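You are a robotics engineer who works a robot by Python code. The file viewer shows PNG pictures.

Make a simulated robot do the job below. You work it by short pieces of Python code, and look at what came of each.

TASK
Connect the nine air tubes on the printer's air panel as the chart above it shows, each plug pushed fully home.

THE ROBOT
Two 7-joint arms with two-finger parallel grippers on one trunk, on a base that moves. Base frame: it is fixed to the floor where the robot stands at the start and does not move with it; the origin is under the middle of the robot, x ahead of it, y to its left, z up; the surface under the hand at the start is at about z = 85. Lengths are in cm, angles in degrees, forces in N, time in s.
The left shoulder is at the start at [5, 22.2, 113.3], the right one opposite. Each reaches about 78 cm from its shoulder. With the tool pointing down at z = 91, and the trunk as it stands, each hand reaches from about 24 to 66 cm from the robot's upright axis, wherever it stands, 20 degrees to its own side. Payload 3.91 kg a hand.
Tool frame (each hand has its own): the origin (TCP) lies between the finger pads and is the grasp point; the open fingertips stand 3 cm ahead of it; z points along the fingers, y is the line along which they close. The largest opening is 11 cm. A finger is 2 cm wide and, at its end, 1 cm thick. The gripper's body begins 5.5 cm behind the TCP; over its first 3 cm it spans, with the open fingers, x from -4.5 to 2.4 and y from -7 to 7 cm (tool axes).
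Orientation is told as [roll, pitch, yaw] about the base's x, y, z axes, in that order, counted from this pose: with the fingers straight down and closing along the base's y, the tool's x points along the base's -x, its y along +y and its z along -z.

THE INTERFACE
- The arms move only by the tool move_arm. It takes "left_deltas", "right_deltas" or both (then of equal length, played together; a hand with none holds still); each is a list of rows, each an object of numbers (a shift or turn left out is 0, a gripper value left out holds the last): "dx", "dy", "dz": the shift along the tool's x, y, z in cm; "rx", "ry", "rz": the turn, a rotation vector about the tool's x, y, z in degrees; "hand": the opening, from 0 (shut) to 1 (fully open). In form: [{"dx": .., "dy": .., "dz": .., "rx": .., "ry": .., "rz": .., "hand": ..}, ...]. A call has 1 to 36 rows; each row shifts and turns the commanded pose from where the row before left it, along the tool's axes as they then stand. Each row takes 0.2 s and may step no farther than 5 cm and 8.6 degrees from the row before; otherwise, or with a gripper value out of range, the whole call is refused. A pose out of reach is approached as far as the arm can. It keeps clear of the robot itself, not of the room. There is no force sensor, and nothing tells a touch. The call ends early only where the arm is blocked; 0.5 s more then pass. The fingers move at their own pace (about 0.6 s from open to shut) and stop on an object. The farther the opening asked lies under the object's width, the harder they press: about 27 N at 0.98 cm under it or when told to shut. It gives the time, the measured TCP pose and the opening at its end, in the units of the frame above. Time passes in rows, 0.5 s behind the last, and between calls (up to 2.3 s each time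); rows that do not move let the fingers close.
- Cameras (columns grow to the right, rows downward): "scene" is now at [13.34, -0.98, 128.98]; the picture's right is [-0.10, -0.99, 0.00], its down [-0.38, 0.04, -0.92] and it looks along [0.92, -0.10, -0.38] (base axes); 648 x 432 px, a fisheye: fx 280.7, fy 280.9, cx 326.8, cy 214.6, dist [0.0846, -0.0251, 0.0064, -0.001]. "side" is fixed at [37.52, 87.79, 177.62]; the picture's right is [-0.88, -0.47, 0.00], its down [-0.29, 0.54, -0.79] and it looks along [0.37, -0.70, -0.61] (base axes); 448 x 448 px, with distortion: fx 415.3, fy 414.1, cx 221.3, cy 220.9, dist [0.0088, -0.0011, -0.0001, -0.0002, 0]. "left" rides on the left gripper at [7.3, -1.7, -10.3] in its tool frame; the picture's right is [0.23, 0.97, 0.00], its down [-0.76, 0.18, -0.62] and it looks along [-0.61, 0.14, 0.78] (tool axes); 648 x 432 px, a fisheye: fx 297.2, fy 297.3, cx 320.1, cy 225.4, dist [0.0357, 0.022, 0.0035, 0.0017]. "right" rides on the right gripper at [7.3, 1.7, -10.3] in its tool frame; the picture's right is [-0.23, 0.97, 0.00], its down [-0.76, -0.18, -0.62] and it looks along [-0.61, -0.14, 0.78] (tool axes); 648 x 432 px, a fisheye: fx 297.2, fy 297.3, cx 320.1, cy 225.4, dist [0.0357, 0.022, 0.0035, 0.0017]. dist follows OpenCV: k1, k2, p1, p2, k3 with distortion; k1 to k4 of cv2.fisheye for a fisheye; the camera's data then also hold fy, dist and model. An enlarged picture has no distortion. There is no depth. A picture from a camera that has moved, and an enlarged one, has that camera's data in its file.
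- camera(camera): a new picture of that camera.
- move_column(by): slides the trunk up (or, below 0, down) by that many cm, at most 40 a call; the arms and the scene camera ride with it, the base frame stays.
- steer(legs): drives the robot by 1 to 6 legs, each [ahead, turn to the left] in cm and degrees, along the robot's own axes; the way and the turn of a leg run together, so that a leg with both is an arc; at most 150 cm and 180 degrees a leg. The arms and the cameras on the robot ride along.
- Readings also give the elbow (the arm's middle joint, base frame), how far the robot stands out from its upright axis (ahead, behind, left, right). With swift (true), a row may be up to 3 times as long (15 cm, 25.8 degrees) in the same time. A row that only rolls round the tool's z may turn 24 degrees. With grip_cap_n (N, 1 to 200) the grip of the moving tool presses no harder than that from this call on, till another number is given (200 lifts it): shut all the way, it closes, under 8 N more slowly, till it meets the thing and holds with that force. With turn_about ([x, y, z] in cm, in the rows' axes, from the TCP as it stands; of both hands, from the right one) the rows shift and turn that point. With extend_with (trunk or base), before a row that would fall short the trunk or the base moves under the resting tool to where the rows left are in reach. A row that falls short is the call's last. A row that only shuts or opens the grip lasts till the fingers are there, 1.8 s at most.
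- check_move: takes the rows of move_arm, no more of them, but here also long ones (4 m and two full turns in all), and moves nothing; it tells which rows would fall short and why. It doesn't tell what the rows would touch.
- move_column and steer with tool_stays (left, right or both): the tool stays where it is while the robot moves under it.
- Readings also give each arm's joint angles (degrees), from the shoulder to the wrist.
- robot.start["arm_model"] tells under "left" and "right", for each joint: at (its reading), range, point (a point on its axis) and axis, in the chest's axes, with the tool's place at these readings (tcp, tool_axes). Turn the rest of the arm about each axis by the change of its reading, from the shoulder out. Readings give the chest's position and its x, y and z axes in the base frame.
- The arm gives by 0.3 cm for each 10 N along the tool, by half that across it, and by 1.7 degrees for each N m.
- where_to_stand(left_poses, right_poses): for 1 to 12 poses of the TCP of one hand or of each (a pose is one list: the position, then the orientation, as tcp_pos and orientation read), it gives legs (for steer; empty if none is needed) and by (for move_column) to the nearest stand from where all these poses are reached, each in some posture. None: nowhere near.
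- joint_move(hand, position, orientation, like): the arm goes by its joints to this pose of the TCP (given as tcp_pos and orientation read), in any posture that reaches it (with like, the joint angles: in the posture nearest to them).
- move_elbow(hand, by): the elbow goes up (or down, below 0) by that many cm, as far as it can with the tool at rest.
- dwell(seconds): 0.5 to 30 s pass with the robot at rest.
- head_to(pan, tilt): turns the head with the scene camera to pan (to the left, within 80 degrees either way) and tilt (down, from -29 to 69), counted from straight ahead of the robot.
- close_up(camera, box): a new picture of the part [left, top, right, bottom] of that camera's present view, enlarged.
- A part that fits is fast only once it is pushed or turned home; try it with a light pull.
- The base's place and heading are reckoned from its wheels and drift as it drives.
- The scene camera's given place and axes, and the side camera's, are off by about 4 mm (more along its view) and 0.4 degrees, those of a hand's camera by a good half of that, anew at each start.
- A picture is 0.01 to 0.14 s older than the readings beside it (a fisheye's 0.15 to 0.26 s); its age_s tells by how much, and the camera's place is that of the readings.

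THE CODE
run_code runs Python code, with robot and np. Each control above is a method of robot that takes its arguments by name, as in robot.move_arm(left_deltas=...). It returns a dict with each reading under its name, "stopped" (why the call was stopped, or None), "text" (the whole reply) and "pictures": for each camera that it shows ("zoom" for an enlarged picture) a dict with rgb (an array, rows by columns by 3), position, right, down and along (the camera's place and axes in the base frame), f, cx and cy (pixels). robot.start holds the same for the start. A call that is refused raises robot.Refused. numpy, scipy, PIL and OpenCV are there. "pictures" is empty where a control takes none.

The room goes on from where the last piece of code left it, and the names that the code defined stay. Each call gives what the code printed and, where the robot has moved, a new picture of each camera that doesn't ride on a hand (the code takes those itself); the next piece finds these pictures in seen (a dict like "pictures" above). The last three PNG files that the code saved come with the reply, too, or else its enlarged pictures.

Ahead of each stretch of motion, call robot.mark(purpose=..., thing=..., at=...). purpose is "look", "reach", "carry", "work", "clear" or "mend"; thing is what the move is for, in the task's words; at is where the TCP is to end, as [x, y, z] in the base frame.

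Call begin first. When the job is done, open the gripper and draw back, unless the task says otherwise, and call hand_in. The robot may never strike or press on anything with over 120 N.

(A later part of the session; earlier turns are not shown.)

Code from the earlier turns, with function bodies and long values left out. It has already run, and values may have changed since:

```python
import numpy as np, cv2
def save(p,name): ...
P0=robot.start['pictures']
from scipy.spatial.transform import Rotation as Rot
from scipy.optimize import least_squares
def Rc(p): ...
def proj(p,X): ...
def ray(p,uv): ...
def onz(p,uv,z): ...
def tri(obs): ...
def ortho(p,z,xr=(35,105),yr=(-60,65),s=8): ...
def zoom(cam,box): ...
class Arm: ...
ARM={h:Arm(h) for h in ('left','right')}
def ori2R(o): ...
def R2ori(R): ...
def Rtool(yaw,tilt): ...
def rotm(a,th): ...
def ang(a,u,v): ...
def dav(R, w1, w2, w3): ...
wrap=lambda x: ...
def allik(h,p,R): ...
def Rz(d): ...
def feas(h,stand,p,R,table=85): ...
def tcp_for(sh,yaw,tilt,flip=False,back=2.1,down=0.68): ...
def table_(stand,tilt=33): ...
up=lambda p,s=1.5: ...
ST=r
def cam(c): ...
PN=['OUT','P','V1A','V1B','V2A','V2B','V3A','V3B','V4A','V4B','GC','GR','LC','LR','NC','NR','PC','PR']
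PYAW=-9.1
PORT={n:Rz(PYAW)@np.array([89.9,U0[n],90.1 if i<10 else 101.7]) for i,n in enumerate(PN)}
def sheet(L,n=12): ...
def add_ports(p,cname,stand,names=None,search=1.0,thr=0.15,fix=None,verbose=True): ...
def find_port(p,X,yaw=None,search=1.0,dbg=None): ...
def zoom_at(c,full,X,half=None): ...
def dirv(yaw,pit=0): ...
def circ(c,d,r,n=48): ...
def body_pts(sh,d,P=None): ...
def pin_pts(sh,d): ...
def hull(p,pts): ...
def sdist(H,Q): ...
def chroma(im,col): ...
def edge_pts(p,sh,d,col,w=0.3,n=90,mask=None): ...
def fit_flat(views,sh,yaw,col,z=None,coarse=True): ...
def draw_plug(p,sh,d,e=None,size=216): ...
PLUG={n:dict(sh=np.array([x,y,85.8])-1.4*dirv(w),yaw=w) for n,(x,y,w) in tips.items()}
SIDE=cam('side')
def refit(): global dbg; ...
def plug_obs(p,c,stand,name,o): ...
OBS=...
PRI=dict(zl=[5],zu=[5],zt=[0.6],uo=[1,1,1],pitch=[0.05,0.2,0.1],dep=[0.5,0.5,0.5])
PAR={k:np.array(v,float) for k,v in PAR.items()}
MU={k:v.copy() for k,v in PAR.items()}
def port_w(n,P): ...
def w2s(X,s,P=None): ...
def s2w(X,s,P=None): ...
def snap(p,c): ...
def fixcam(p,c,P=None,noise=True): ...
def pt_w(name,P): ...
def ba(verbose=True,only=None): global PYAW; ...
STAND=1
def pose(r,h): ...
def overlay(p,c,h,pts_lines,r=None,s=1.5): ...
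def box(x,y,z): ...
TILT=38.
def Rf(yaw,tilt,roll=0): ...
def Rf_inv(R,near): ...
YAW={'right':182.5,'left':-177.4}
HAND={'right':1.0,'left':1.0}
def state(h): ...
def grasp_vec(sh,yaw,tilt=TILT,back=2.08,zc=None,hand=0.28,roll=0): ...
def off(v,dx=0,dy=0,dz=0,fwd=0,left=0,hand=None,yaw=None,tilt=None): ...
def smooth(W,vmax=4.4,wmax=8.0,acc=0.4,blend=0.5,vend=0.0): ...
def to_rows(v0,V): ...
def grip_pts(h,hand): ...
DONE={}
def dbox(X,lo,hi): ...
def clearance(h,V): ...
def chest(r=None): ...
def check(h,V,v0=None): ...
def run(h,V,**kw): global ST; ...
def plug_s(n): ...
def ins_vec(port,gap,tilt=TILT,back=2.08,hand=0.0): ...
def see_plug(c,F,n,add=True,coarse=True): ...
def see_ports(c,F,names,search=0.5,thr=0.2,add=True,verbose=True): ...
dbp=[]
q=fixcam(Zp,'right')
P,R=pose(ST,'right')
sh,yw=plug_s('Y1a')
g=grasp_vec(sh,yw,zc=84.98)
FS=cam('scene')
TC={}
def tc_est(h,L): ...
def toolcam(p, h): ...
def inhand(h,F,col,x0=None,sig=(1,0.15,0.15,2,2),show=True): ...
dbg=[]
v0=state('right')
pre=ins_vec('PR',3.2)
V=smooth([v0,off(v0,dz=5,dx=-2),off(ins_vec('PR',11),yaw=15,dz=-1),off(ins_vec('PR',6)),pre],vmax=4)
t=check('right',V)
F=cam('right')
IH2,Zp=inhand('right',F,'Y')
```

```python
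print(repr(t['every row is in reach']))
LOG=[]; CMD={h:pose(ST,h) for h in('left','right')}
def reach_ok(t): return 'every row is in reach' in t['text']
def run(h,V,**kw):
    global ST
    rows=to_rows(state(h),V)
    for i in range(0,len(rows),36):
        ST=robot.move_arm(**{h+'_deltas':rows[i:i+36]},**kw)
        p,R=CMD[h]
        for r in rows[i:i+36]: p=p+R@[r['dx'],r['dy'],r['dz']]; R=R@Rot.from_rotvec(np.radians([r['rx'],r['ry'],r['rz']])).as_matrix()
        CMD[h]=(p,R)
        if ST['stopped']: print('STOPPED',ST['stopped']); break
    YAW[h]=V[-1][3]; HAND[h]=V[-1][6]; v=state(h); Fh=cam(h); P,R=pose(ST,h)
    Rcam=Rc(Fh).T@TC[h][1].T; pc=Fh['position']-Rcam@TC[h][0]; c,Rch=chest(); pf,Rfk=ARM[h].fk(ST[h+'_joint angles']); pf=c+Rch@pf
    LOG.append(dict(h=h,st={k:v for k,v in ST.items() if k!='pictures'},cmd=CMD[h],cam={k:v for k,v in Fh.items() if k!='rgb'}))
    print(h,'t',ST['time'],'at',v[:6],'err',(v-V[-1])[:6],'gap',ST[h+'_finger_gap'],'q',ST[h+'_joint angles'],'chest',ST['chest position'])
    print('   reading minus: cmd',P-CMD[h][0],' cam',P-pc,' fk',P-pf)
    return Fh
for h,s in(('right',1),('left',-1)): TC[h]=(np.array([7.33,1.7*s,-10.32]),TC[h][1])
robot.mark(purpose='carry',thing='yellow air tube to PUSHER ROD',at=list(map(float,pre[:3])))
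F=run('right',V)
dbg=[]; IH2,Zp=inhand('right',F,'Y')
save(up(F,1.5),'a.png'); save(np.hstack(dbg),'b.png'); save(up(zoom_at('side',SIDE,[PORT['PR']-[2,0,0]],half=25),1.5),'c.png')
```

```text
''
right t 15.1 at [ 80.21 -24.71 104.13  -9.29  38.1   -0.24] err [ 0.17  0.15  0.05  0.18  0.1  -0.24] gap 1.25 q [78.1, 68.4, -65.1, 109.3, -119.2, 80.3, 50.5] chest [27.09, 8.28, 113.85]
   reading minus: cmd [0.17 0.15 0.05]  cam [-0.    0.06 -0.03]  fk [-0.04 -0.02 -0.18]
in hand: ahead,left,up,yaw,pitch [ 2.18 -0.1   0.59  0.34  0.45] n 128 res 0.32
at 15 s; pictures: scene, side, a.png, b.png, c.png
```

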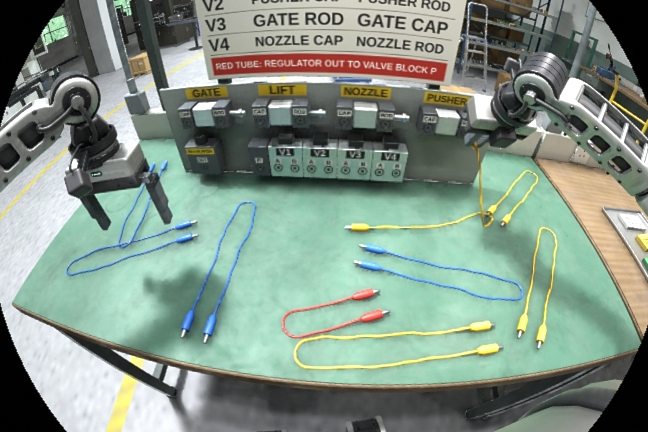

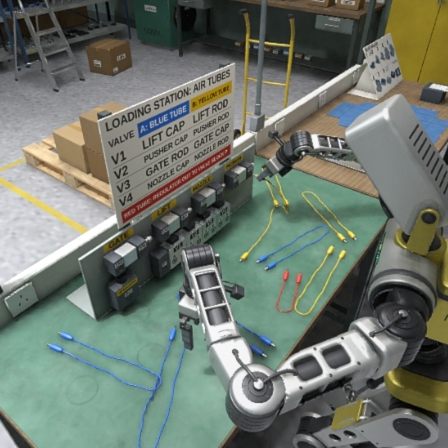

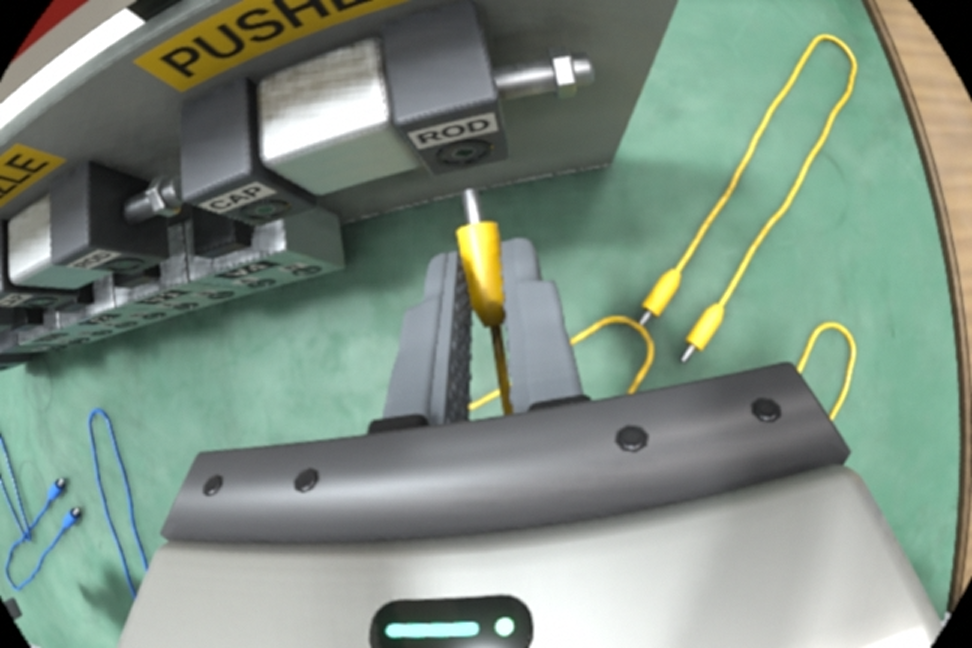

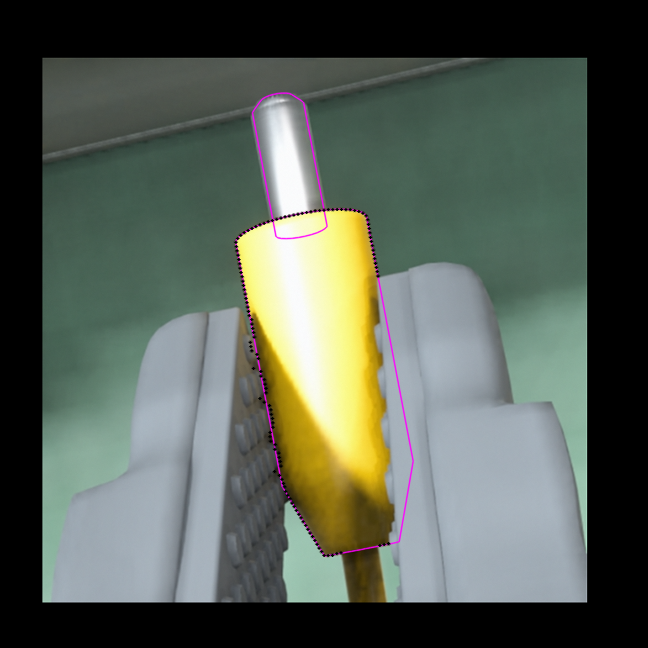

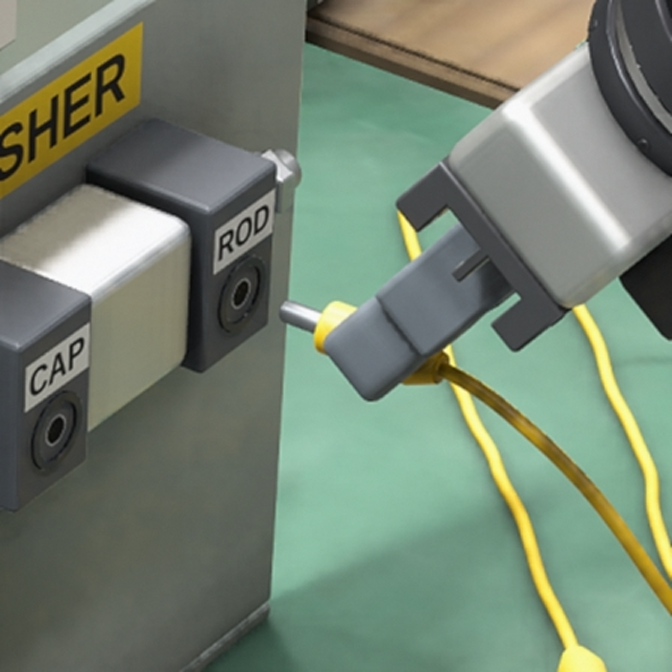

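```python
def worldcam(p,c,stand=None):
    q=fixcam(p,c); s=(0 if c=='side' else STAND) if stand is None else stand; R=Rz(PAR['s%d'%s][2])
    q['position']=s2w(q['position'],s)
    for k in('right','down','along'): q[k]=q[k]@R
    return q
def finger_hidden(q,X,Pw,Rw,gap=1.3,grow=0.06):
    # is the point X (world) hidden from camera q by the fingers or the gripper body?
    o=(q['position']-Pw)@Rw; Xt=(X-Pw)@Rw; D=o-Xt; hid=np.zeros(len(X),bool); g=gap/2
    B=[([-1,g+0.02,-5.5],[1,g+1,3]),([-1,g+0.02,-5.5],[1,g+1.7,0.8]),([-1,-g-1,-5.5],[1,-g-0.02,3]),([-1,-g-1.7,-5.5],[1,-g-0.02,0.8]),([-2.4,-5.5,-10],[2.4,5.5,-5.5]),([-4.5,-2,-10],[-2,2,-5.5])]
    for lo,hi in B:
        t1=(np.array(lo)-grow-Xt)/D; t2=(np.array(hi)+grow-Xt)/D; a=np.minimum(t1,t2).max(1); b=np.maximum(t1,t2).min(1)
        hid|=(a<b)&(b>0)&(a<1)
    return hid
def axis_pts(q,e,sh,d):
    r=ray(q,e); w=q['position']-sh; b=r@d; t=(b*(w@d)-r@w)/(1-b*b); return q['position']+r*t[:,None]
def align(h,F,port,col,ports=None,others=('side',),ih=None,search=0.5):
    global dbp
    dbp=[]; Xp=port_w(port,PAR)
    if ports is None:
        ports=[n for n in PN if n not in DONE and abs(port_w(n,PAR)[1]-Xp[1])<(17.5 if Xp[2]>95 else 12) and (port_w(n,PAR)[2]>95)==(Xp[2]>95)]
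    ob=see_ports(h,F,ports,search=search); k=snap(F,h)
    PAR[k]=np.zeros(6);MU[k]=np.zeros(6);PRI[k]=[0.09]*3+[0.12]*3
    if ob: ba(0,only=lambda kk:kk==k)
    print('camera shift',PAR[k])
    ih,p=inhand(h,F,col,x0=ih,show=False); qt=toolcam(p,h); qw=worldcam(p,h)
    A=Rc(qw).T@Rc(qt); t=qw['position']-A@qt['position']     # level hand frame -> world
    Rw=A@Rf(0,TILT); Pw=t-Rw@np.array([-1,0,3.])
    sh=A@ih[:3]+t; d=A@dirv(ih[3],ih[4]); x0=np.r_[sh,np.degrees(np.arctan2(d[1],d[0])),np.degrees(np.arcsin(d[2]))]
    print('hand camera: shoulder',sh-Xp,'tip',sh+1.4*d-Xp,'yaw,pitch',x0[3:])
    Q=[qw]; 
    for c in others:
        Fc=cam(c); Q.append(worldcam(zoom_at(c,worldcam(Fc,c),[sh],half=20 if c=='side' else 27),c))
    x=x0.copy()
    for w in(0.25,0.12,0.08):
        EP=[]
        for i,q in enumerate(Q):
            e,sc=edge_pts(q,x[:3],dirv(*x[3:]),col,w,n=200 if i==0 else 70)
            if len(e): e=e[~finger_hidden(q,axis_pts(q,e,x[:3],dirv(*x[3:])),Pw,Rw,grow=0.1 if i else -0.06)]
            EP.append((e,sc))
        f=lambda x:np.concatenate([sdist(hull(q,body_pts(x[:3],dirv(*x[3:]))),e)/sc/(0.012 if i==0 else 0.02) for i,(q,(e,sc)) in enumerate(zip(Q,EP)) if len(e)]+[(x-x0)/[0.2,0.2,0.2,1,1]])
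        s=least_squares(f,x,loss='cauchy',x_scale=[1,1,1,20,20]); x=s.x
    d=dirv(*x[3:]); print('all cameras: shoulder',x[:3]-Xp,'tip',x[:3]+1.4*d-Xp,'yaw,pitch',x[3:],'n',[len(e) for e,_ in EP])
    ims=[]
    for q,(e,sc) in zip(Q,EP): ims.append(draw_plug(q,x[:3],d,e,432))
    img=np.hstack(ims)
    if dbp:
        sh_=sheet(dbp,4*len(ims)); img=np.vstack([img,sh_])
    return dict(x=x,x0=x0,Pw=Pw,Rw=Rw,img=img,port=port,Xp=Xp,ih=ih)
AL=align('right',F,'PR','Y',ports=['PR','PC','NR','V4B','V4A'],others=('side','scene'))
save(AL['img'],'a.png')
```

```text
right PR 0.7 [-0.   -0.   -0.23] | right PC 0.72 [ 0.02  0.15 -0.27] | right NR 0.78 [ 0.06  0.37 -0.32] | right V4B 0.57 [ 0.04  0.23 -0.45] | right V4A 0.42 [ 0.05  0.31 -0.5 ] | 
camera shift [-0.05 -0.1   0.01 -0.02 -0.    0.09]
in hand: ahead,left,up,yaw,pitch [ 2.18 -0.1   0.6   0.33  0.5 ] n 128 res 0.29
hand camera: shoulder [-2.83  0.04 -0.03] tip [-1.43  0.05 -0.02] yaw,pitch [0.43 0.52]
all cameras: shoulder [-2.86  0.03  0.04] tip [-1.46  0.05  0.04] yaw,pitch [0.68 0.03] n [125, 19, 18]
at 15 s; pictures: a.png
```

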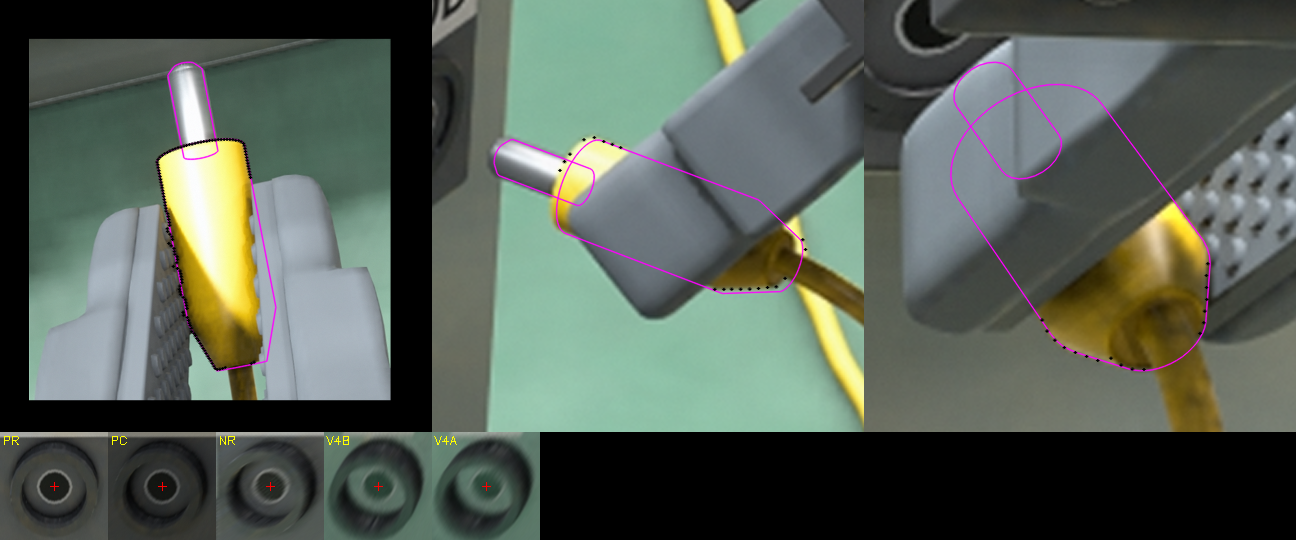

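```python
def push_path(h,AL,over,lead=True,steps=None):
    # straight push along the port axis, with the measured offset taken out first
    v0=state(h); x=AL['x']; Xp=AL['Xp']; d=dirv(*x[3:]); mid=x[:3]+0.9*d-Xp; Rp=Rz(PYAW)
    corr=np.array([0,-mid[1],-mid[2]]); gap=Xp[0]-x[0]; tot=gap+over; V=[]
    free=max(gap-1.4-0.25,0)
    ds=steps if steps is not None else ([free*0.45,free] if free>0.6 else [free])+list(np.linspace(free,tot,int(np.ceil((tot-free)/0.5))+1)[1:])
    for i,s in enumerate(ds):
        v=v0.copy(); v[:3]+=Rp@(corr+[s,0,0]); V.append(v)
    return np.array(V)
def seat(h,F,port,col,ih):
    return align(h,F,port,col,ih=ih,others=('side',))
V=push_path('right',AL,0.15); print(V[:,:3])
robot.mark(purpose='work',thing='yellow air tube plug into PUSHER ROD',at=list(map(float,V[-1][:3])))
F=run('right',V); DONE['PR']='Y'
AL2=align('right',F,'PR','Y',ports=['PC','NR'],ih=AL['ih'])
save(AL2['img'],'a.png'); save(zoom_at('right',fixcam(F,'right'),[PORT['PR']]),'b.png'); save(up(zoom_at('side',SIDE,[PORT['PR']-[2,0,0]],half=25),1.5),'c.png')
```

```text
[[ 80.74 -24.84 104.09]
 [ 81.39 -24.95 104.09]
 [ 81.84 -25.02 104.09]
 [ 82.28 -25.1  104.09]
 [ 82.73 -25.17 104.09]
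 [ 83.17 -25.25 104.09]]
right t 16.5 at [ 82.6  -25.24 104.15  -9.34  37.4   -0.32] err [-0.57  0.01  0.06 -0.06 -0.7  -0.08] gap 1.25 q [79.8, 64.9, -66.8, 102.3, -119.1, 79.2, 47.3] chest [26.87, 8.24, 113.79]
   reading minus: cmd [-0.4   0.17  0.12]  cam [ 0.05 -0.03  0.04]  fk [ 0.04  0.06 -0.06]
right PC 0.46 [ 0.04  0.23 -0.48] | right NR 0.36 [-0.07 -0.42 -0.3 ] | 
camera shift [-0.03 -0.08 -0.09  0.04 -0.07  0.  ]
in hand: ahead,left,up,yaw,pitch [ 2.18 -0.11  0.6   0.33  0.53] n 126 res 0.33
hand camera: shoulder [-0.49 -0.03 -0.01] tip [ 0.91 -0.02 -0.01] yaw,pitch [ 0.42 -0.02]
all cameras: shoulder [-0.51 -0.03  0.01] tip [ 0.89 -0.02 -0.01] yaw,pitch [ 0.62 -0.74] n [125, 14]
at 17 s; pictures: scene, side, a.png, b.png, c.png
```

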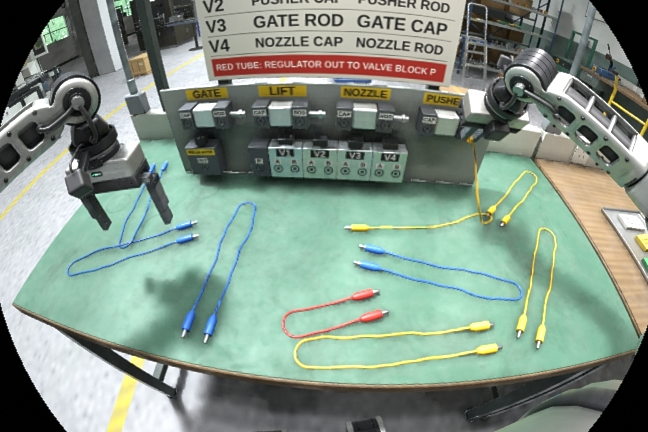

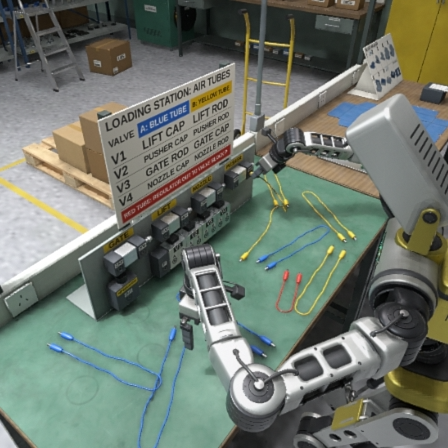

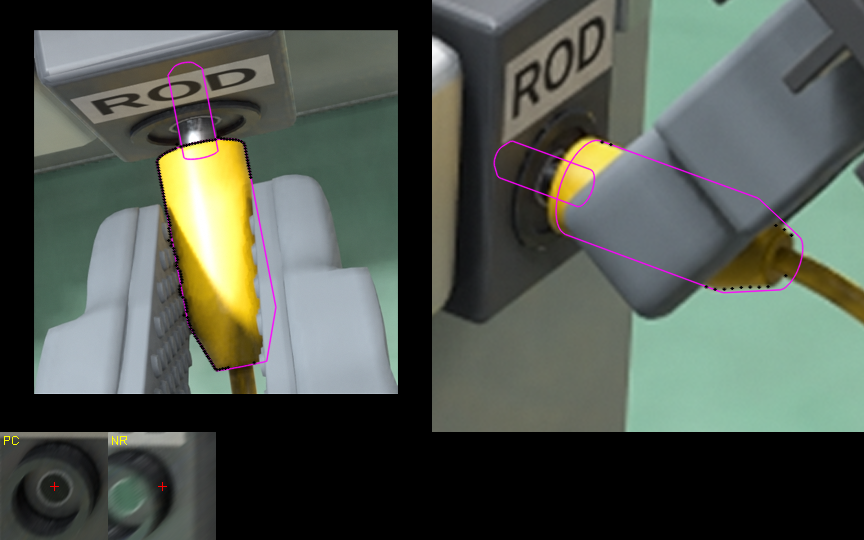

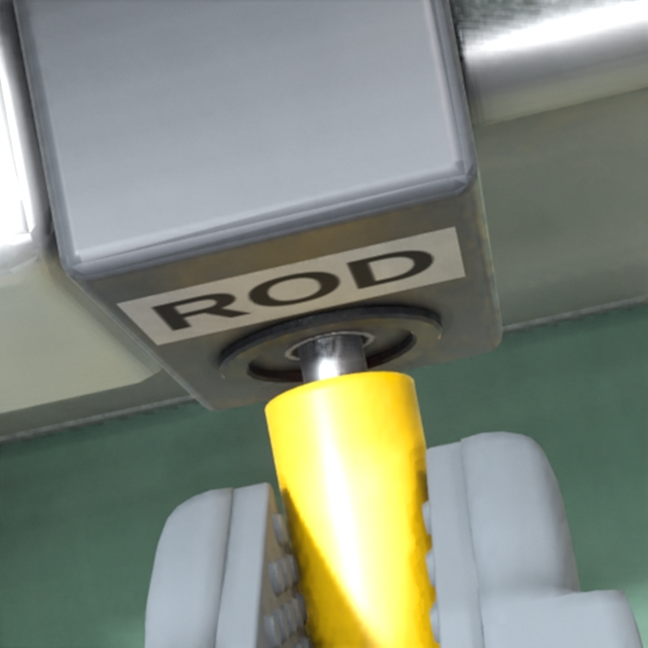

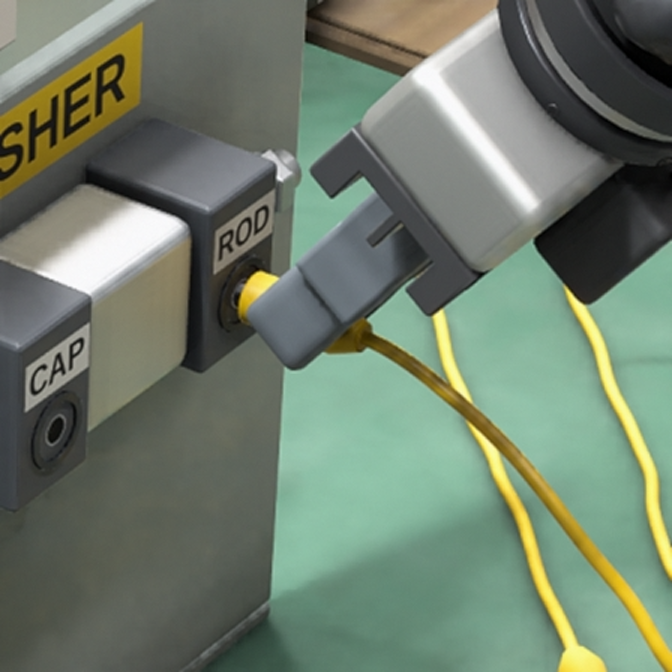

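```python
def fwd_path(h,ds,hand=None):
    v0=state(h); V=[]
    for s in ds:
        v=v0.copy(); v[:3]+=s*dirv(PYAW); V.append(v)
    return np.array(V)
F=run('right',fwd_path('right',[0.35,0.7]))
AL2=align('right',F,'PR','Y',ports=['PC'],ih=AL['ih'],search=0.7)
save(AL2['img'],'a.png'); save(zoom_at('right',fixcam(F,'right'),[PORT['PR']]),'b.png'); save(up(zoom_at('side',SIDE,[PORT['PR']-[2,0,0]],half=25),1.5),'c.png')
```

```text
right t 17.2 at [ 83.01 -25.26 104.15  -9.24  37.1   -0.32] err [-0.28  0.1   0.    0.1  -0.3  -0.  ] gap 1.25 q [79.9, 64.1, -66.8, 100.8, -118.9, 79.1, 46.4] chest [26.86, 8.25, 113.79]
   reading minus: cmd [-0.68  0.26  0.11]  cam [-0.07 -0.02  0.01]  fk [-0.03  0.08 -0.06]
right PC 0.66 [ 0.05  0.3  -0.55] | 
camera shift [-0.04 -0.09 -0.03  0.05 -0.03  0.02]
in hand: ahead,left,up,yaw,pitch [ 2.19 -0.12  0.66 -0.62  6.27] n 128 res 0.34
hand camera: shoulder [0.04 0.03 0.01] tip [1.43 0.02 0.14] yaw,pitch [-0.42  5.48]
all cameras: shoulder [0.03 0.02 0.1 ] tip [1.42 0.01 0.26] yaw,pitch [-0.41  6.39] n [121, 12]
at 17 s; pictures: scene, side, a.png, b.png, c.png
```

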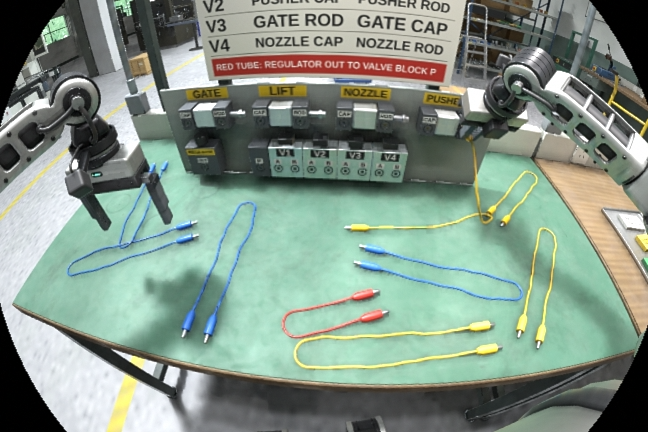

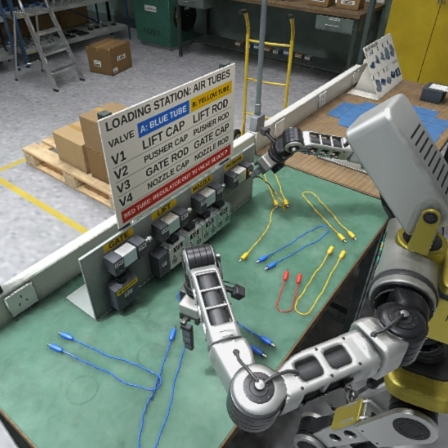

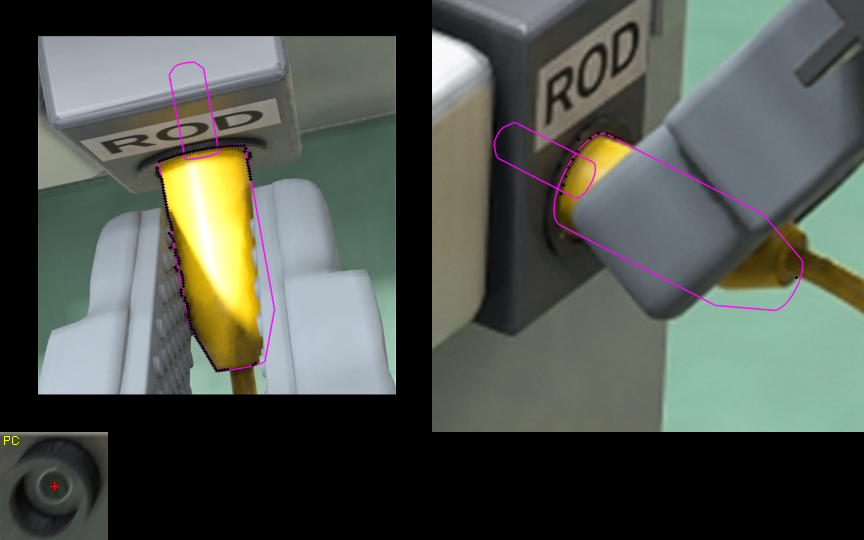

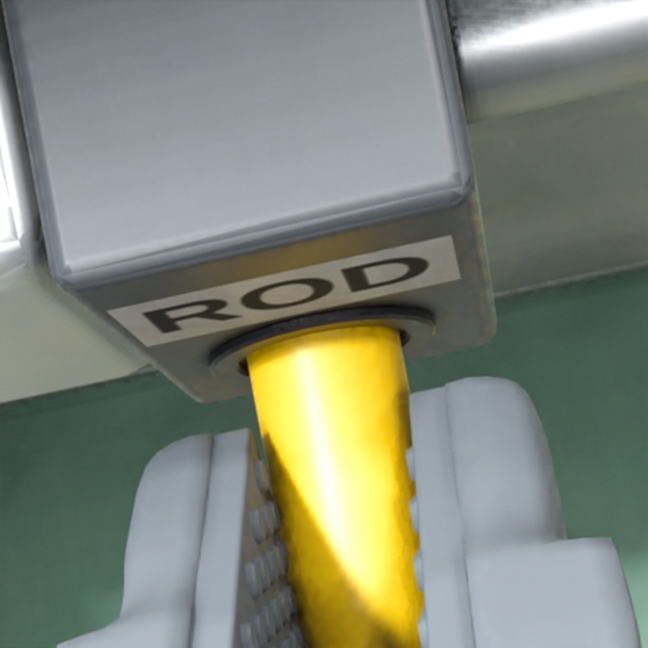

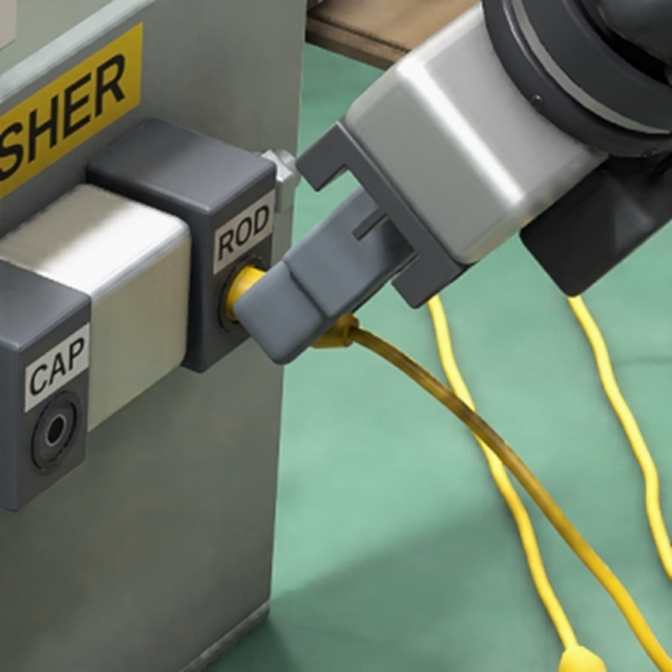

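```python
robot.mark(purpose='work',thing='light pull on the plug in PUSHER ROD',at=list(map(float,state('right')[:3])))
F=run('right',fwd_path('right',[-0.6,-1.15]))
AL2=align('right',F,'PR','Y',ports=['PC'],ih=AL['ih'],search=0.7)
save(zoom_at('right',fixcam(F,'right'),[PORT['PR']]),'b.png')
FS=cam('scene'); PLUG['Y1c']=dict(sh=onz(fixcam(FS,'scene'),[(351,227)],85.7)[0],yaw=85)
def new_plug(n,c,F,sh,yaw):
    PAR['p_'+n]=np.r_[s2w(sh,STAND)[:2],yaw-PYAW]; MU['p_'+n]=PAR['p_'+n].copy(); PRI['p_'+n]=[20,20,50]
    o=see_plug(c,F,n,add=False)
    if o: PAR['p_'+n]=np.r_[s2w(o['sh'],STAND)[:2],o['yaw']-PYAW]; MU['p_'+n]=PAR['p_'+n].copy()
    return o
dbg=[]; new_plug('Y1c','scene',FS,PLUG['Y1c']['sh'],85); save(sheet(dbg,2),'a.png')
```

```text
right t 17.8 at [ 82.93 -25.24 104.11  -9.35  38.5   -0.31] err [ 1.05 -0.17 -0.04 -0.11  1.4   0.01] gap 1.25 q [79.3, 65.3, -66.6, 102.8, -120.0, 78.1, 47.7] chest [27.21, 8.22, 113.71]
   reading minus: cmd [0.37 0.09 0.09]  cam [0.02 0.05 0.08]  fk [-0.1   0.1   0.08]
right PC 0.25 [-0.07 -0.41 -0.52] | 
camera shift [-0.47  0.04 -0.22 -0.   -0.29 -0.05]
in hand: ahead,left,up,yaw,pitch [ 2.19 -0.12  0.67 -0.58  5.99] n 129 res 0.29
hand camera: shoulder [-0.11  0.44  0.24] tip [1.28 0.43 0.4 ] yaw,pitch [-0.41  6.53]
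all cameras: shoulder [-0.11  0.44  0.25] tip [1.28 0.43 0.41] yaw,pitch [-0.42  6.56] n [122, 7]
scene Y1c [76.95 -1.27 85.7 ] 83.78 moved [-0.29 -0.08  0.  ] -1.22 n 87 res 0.0078 bias 0.0035
at 18 s; pictures: scene, side, b.png, a.png
```

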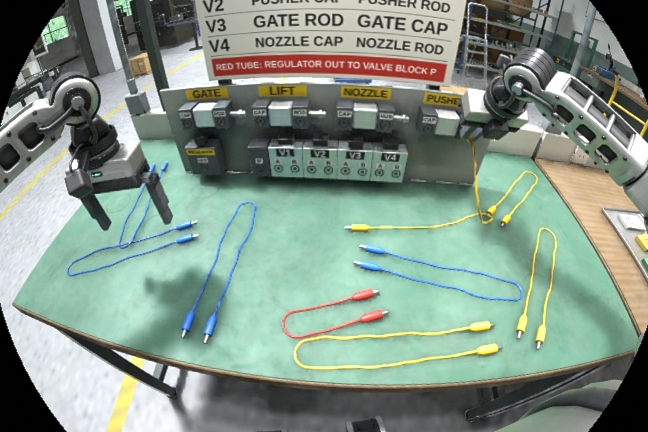

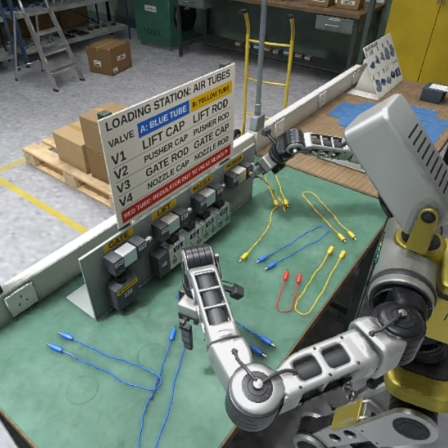

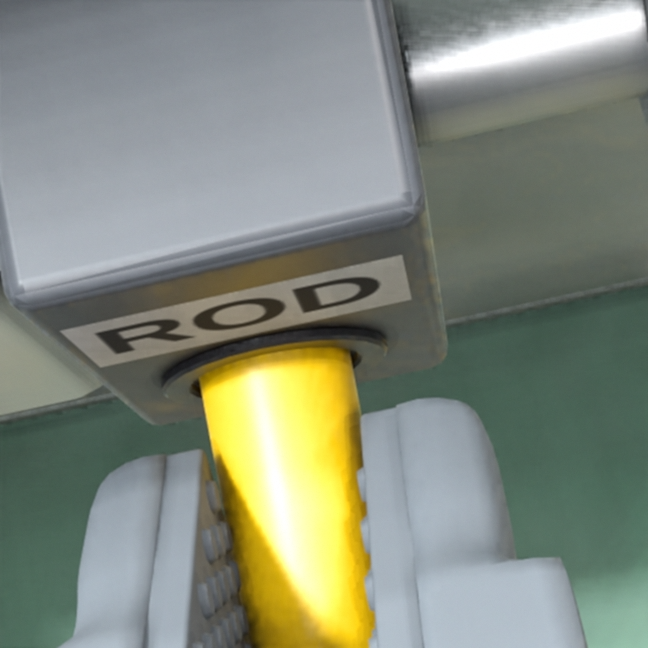

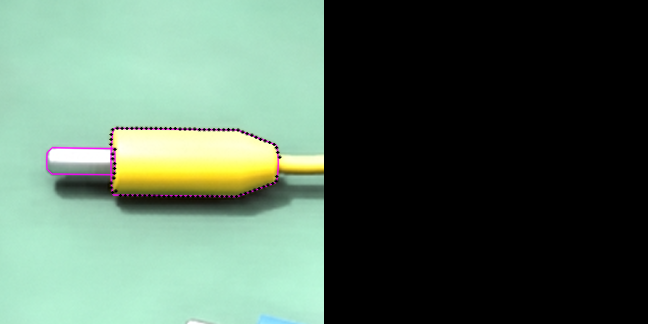

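```python
OBS=[o for o in OBS if not(o['cam']=='right' and o['name'] in('PC','NR') and o['p']['position'][0]>PORT['PR'][0]-7.5)]
print(len(OBS),[ (o['name'],o['p']['position']) for o in OBS[-6:]])
TC['right']=(np.array([7.33,1.6,-10.32]),TC['right'][1])
L3=lambda v:[round(float(a),1) for a in v[:3]]
def release(h,thing,dist=4.0,hand=0.26):
    v0=state(h); a=off(v0,hand=hand); b=a.copy(); b[:3]+=np.array([0,0,0.85*dist])-0.55*dist*dirv(v0[3])
    robot.mark(purpose='clear',thing=thing,at=L3(b))
    return run(h,np.vstack([[a],smooth([a,b],acc=0.3)]))
def near_yaw(y,ref): return ref+wrap(y-ref)
def reach(h,n,thing,via=(),ref=None,hand=0.28,dz=3.5,tilt=None,go=True):
    sh,yw=plug_s(n); v0=state(h); yw=near_yaw(yw,v0[3] if ref is None else ref)
    g=grasp_vec(sh,yw,hand=hand,tilt=tilt or TILT); pre=off(g,dz=dz)
    W=[v0]+[w(v0,pre) if callable(w) else w for w in via]+[pre]; V=smooth(W)
    t=check(h,np.vstack([V,[g]])); c=clearance(h,V)
    if not reach_ok(t) or c[:,0].min()<0.8 or c[:,1].min()<2 or c[:,2].min()<0.5 or c[:,3].min()<3 or not go: print('NOT RUN'); return None
    robot.mark(purpose='reach',thing=thing,at=L3(g)); return run(h,V)
def mid(f,dz=0,dx=0,dy=0,fr=None):
    def w(a,b):
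        v=a+(b-a)*f; v[3:6]=a[3:6]+(b-a)[3:6]*(f if fr is None else fr); v[6]=b[6]; v[:3]+=[dx,dy,dz]; return v
    return w
F=release('right','yellow air tube plug in PUSHER ROD')
Zr=zoom_at('right',fixcam(F,'right'),[PORT['PR']]); 
F=reach('right','Y1c','yellow air tube, second plug',via=[mid(0.55,dz=4,dx=-2)])
dbg=[]; o=see_plug('right',F,'Y1c',add=False)
save(np.hstack([Zr['rgb'],cv2.resize(dbg[0],(648,648))]),'a.png')
```

```text
170 [('V3A', array([ 83.54,  -1.65, 104.07])), ('NC', array([ 39.3 ,   7.65, 125.6 ])), ('V3A', array([ 39.3 ,   7.65, 125.6 ])), ('PR', array([ 79.37, -26.3 , 116.81])), ('V4B', array([ 79.37, -26.3 , 116.81])), ('V4A', array([ 79.37, -26.3 , 116.81]))]
right t 19.2 at [ 80.39 -24.8  107.54  -9.18  38.    -0.24] err [-0.37  0.08  0.03  0.16 -0.5   0.08] gap 2.86 q [82.7, 66.9, -64.1, 107.1, -116.4, 84.4, 48.3] chest [27.01, 8.26, 113.76]
   reading minus: cmd [-0.02  0.19  0.1 ]  cam [-0.08  0.12 -0.06]  fk [-0.02  0.02  0.01]
rows 15 min clear panel/table/plugs/other hand [ 3.58 -0.03  2.48 31.62] at [ 0 14  2 13]
every row is in reach
right t 22.4 at [77.06 -4.56 91.51 83.45 38.1  -0.31] err [ 0.45 -0.17  0.06 -0.33  0.1  -0.31] gap 2.98 q [64.7, 49.3, -68.3, 92.8, -79.5, 64.4, -46.6] chest [27.01, 8.26, 113.78]
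   reading minus: cmd [ 0.31 -0.06  0.08]  cam [-0.12  0.06  0.09]  fk [ 0.1  -0.11  0.09]
right Y1c [76.95 -1.4  85.7 ] 84.05 moved [-0.01 -0.13  0.  ] 0.27 n 86 res 0.0186 bias -0.0186
at 22 s; pictures: scene, side, a.png
```

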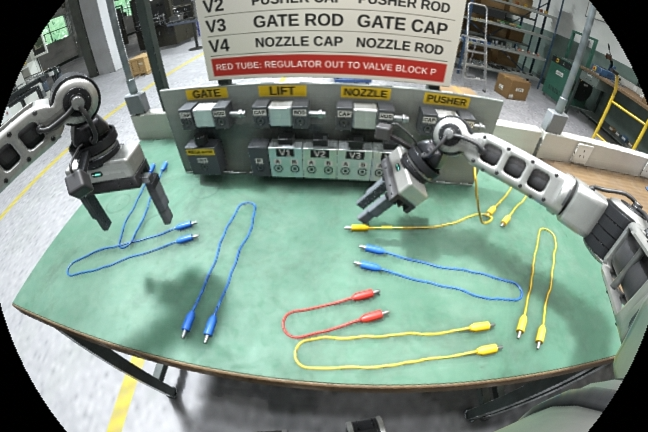

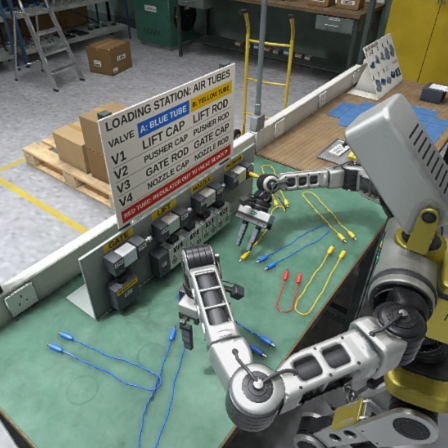

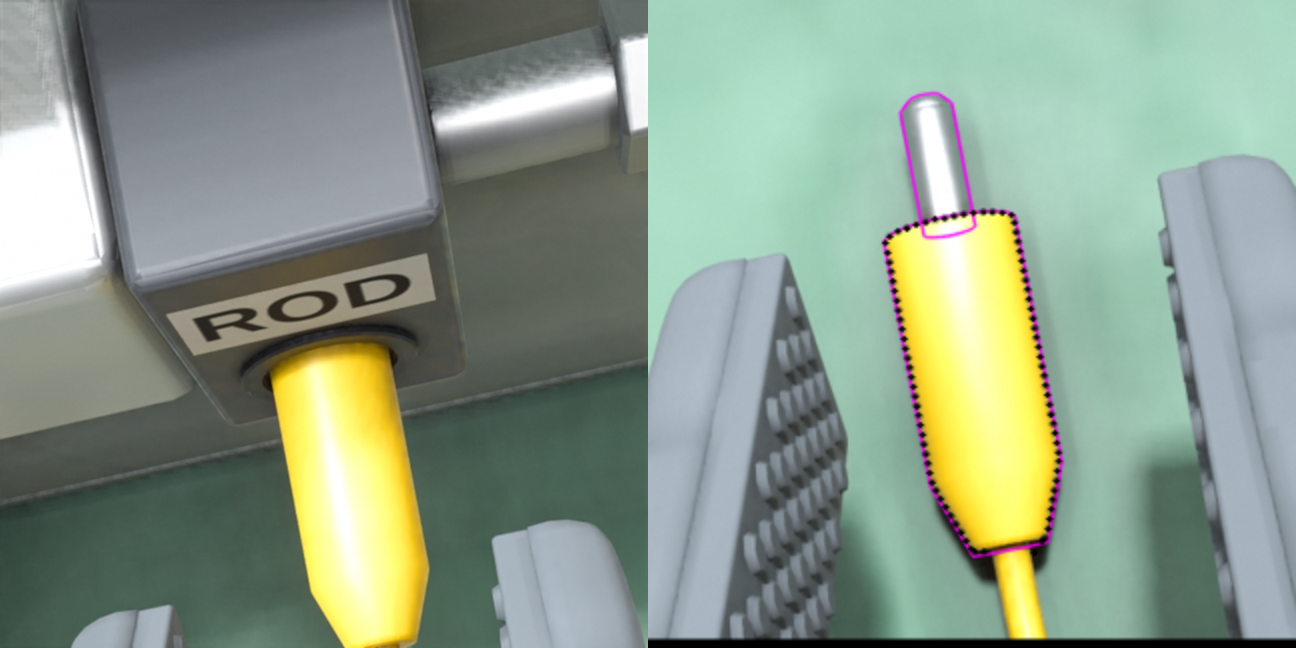

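```python
Fo=F; F=cam('right'); print(Fo['position'],F['position'],F['age_s'],Fo['along'],F['along'])
dbg=[]; o=see_plug('right',F,'Y1c',add=False)
def tcp_from_cam(h,F):
    R=Rc(F).T@TC[h][1].T; return F['position']-R@TC[h][0],R
print(tcp_from_cam('right',F)[0],ST['right_tcp_pos'])
save(dbg[0],'a.png')
```

```text
[ 78.62  -5.41 104.07] [ 78.62  -5.41 104.07] 0.218 [-0.13  0.02 -0.99] [-0.13  0.02 -0.99]
right Y1c [76.95 -1.4  85.7 ] 84.05 moved [-0.01 -0.13  0.  ] 0.27 n 86 res 0.0189 bias -0.0188
[77.18 -4.62 91.42] [77.06, -4.56, 91.51]
at 22 s; pictures: a.png
```

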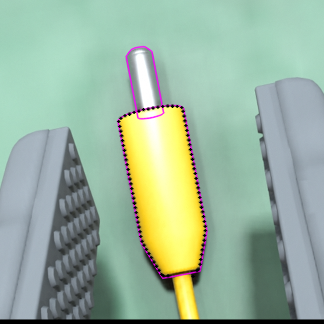

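```python
dbp=[];dbg=[]
ob=see_ports('right',F,['V1B','V2A','V2B','V3A','V3B'],search=0.8,add=False)
for n in('B1a','B1b','Ra'): see_plug('right',F,n,add=False)
FS=cam('scene'); print(FS['position']); see_ports('scene',FS,['V1A','V2B','LC','GC'],search=0.8,add=False)
see_plug('scene',FS,'Y1c',add=False)
v=state('right'); M=box((-1,1),(1.49,2.49),(-4,3))+box((-1,1),(-2.49,-1.49),(-4,3))
save(overlay(zoom_at('scene',FS,[v[:3]]),'scene','right',M),'b.png')
save(sheet(dbg,4),'a.png'); save(up(F),'c.png')
```

```text
right V2B 0.56 [ 0.01  0.09 -0.39] | right V3A 0.62 [ 0.01  0.06 -0.35] | right V3B 0.61 [ 0.01  0.06 -0.3 ] | 
right B1a [71.82 -3.36 85.7 ] 67.05 moved [ 0.15 -0.12  0.  ] 0.54 n 32 res 0.0013 bias 0.0006
right B1b [68.22 -1.81 85.7 ] 66.89 moved [ 0.22 -0.16  0.  ] 0.37 n 84 res 0.0179 bias 0.0022
right Ra [62.36 -2.67 85.7 ] -79.52 moved [ 0.34 -0.26  0.  ] 0.52 n 81 res 0.0143 bias -0.0141
[ 39.32   7.66 126.1 ]
scene V1A 0.76 [0.01 0.04 0.  ] | scene V2B 0.65 [ 0.    0.03 -0.01] | scene LC 0.69 [ 0.01  0.04 -0.01] | scene GC 0.77 [ 0.01  0.04 -0.02] | 
scene Y1c [76.93 -1.27 85.7 ] 83.64 moved [-0.03 -0.    0.  ] -0.15 n 86 res 0.0079 bias 0.005
at 22 s; pictures: b.png, a.png, c.png
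```

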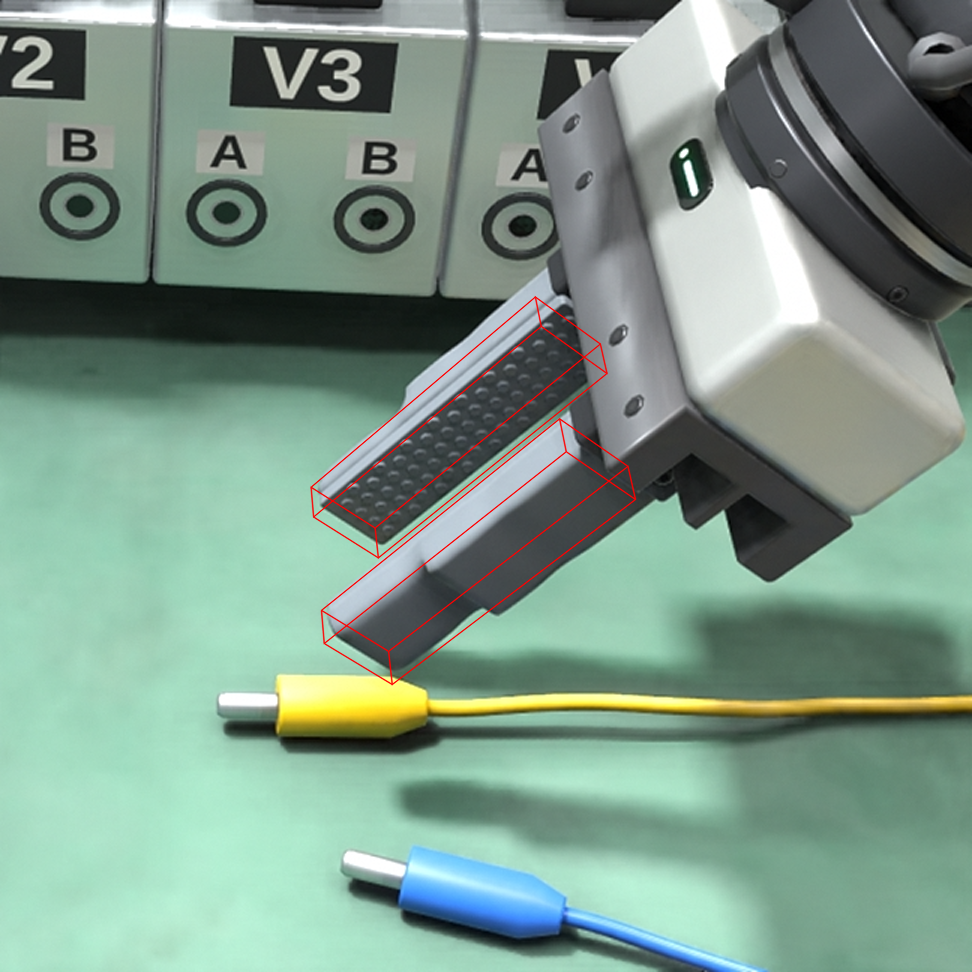

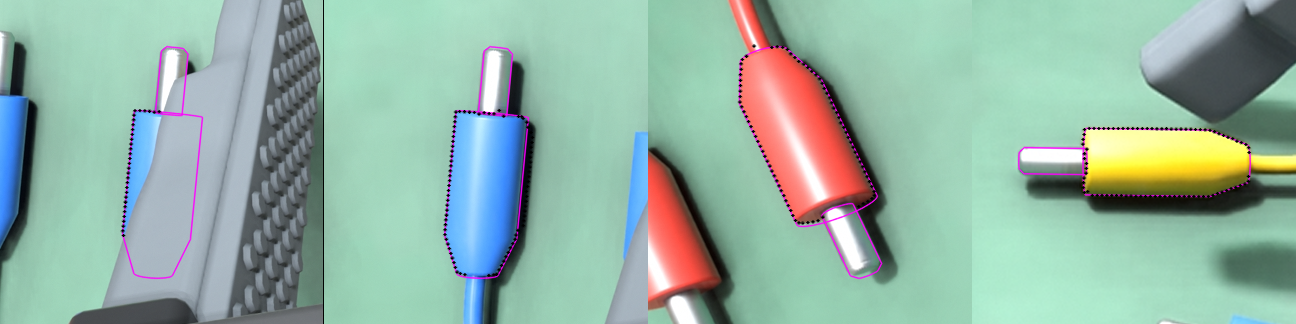

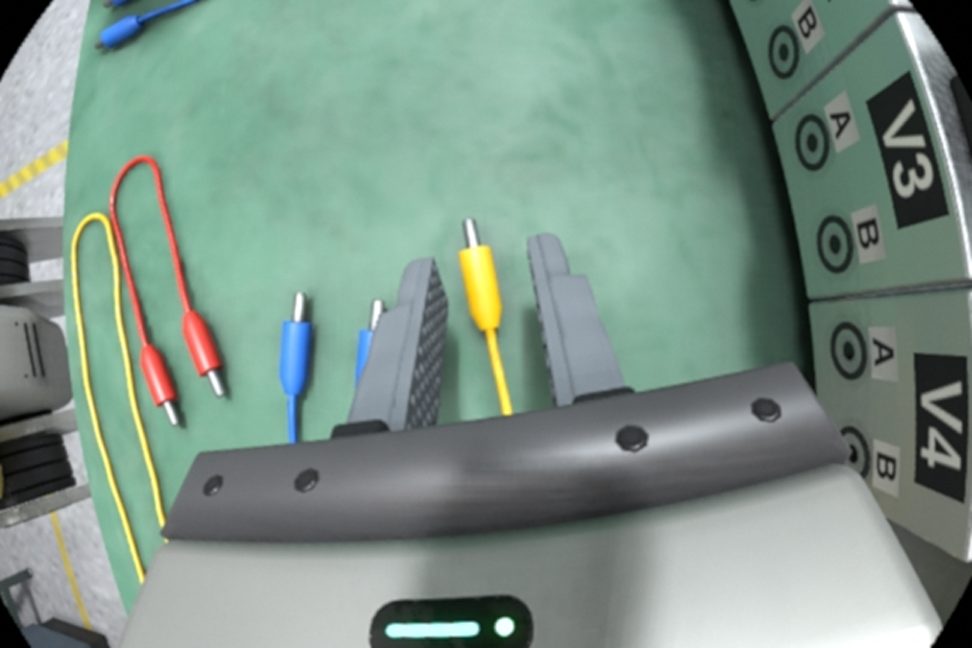

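```python
ST=robot.dwell(seconds=0.5); print(ST['time'],ST['right_tcp_pos'],ST['right_orientation'],ST['right_joint angles'],ST['chest position'])
F=cam('right'); print(F['position'],F['age_s']); dbp=[];dbg=[]
ob=see_ports('right',F,['V2B','V3A','V3B'],search=0.8,add=False)
for n in('Y1c','B1b'): see_plug('right',F,n,add=False)
```

```text
22.9 [77.05, -4.59, 91.53] [0.4, 38.2, -96.3] [64.7, 49.4, -68.3, 92.8, -79.6, 64.3, -46.5] [27.01, 8.26, 113.78]
[ 78.61  -5.45 104.09] 0.196
right V2B 0.58 [-0.04 -0.24 -0.04] | right V3A 0.63 [-0.04 -0.21 -0.04] | right V3B 0.63 [-0.03 -0.19 -0.04] | 
right Y1c [76.96 -1.52 85.7 ] 83.56 moved [ 0.01 -0.24  0.  ] -0.23 n 86 res 0.0099 bias -0.0099
right B1b [68.12 -1.86 85.7 ] 66.58 moved [ 0.12 -0.21  0.  ] 0.05 n 76 res 0.0064 bias -0.0004
at 23 s; pictures: scene, side, 166_zoom.png, 167_zoom.png, 168_zoom.png
```

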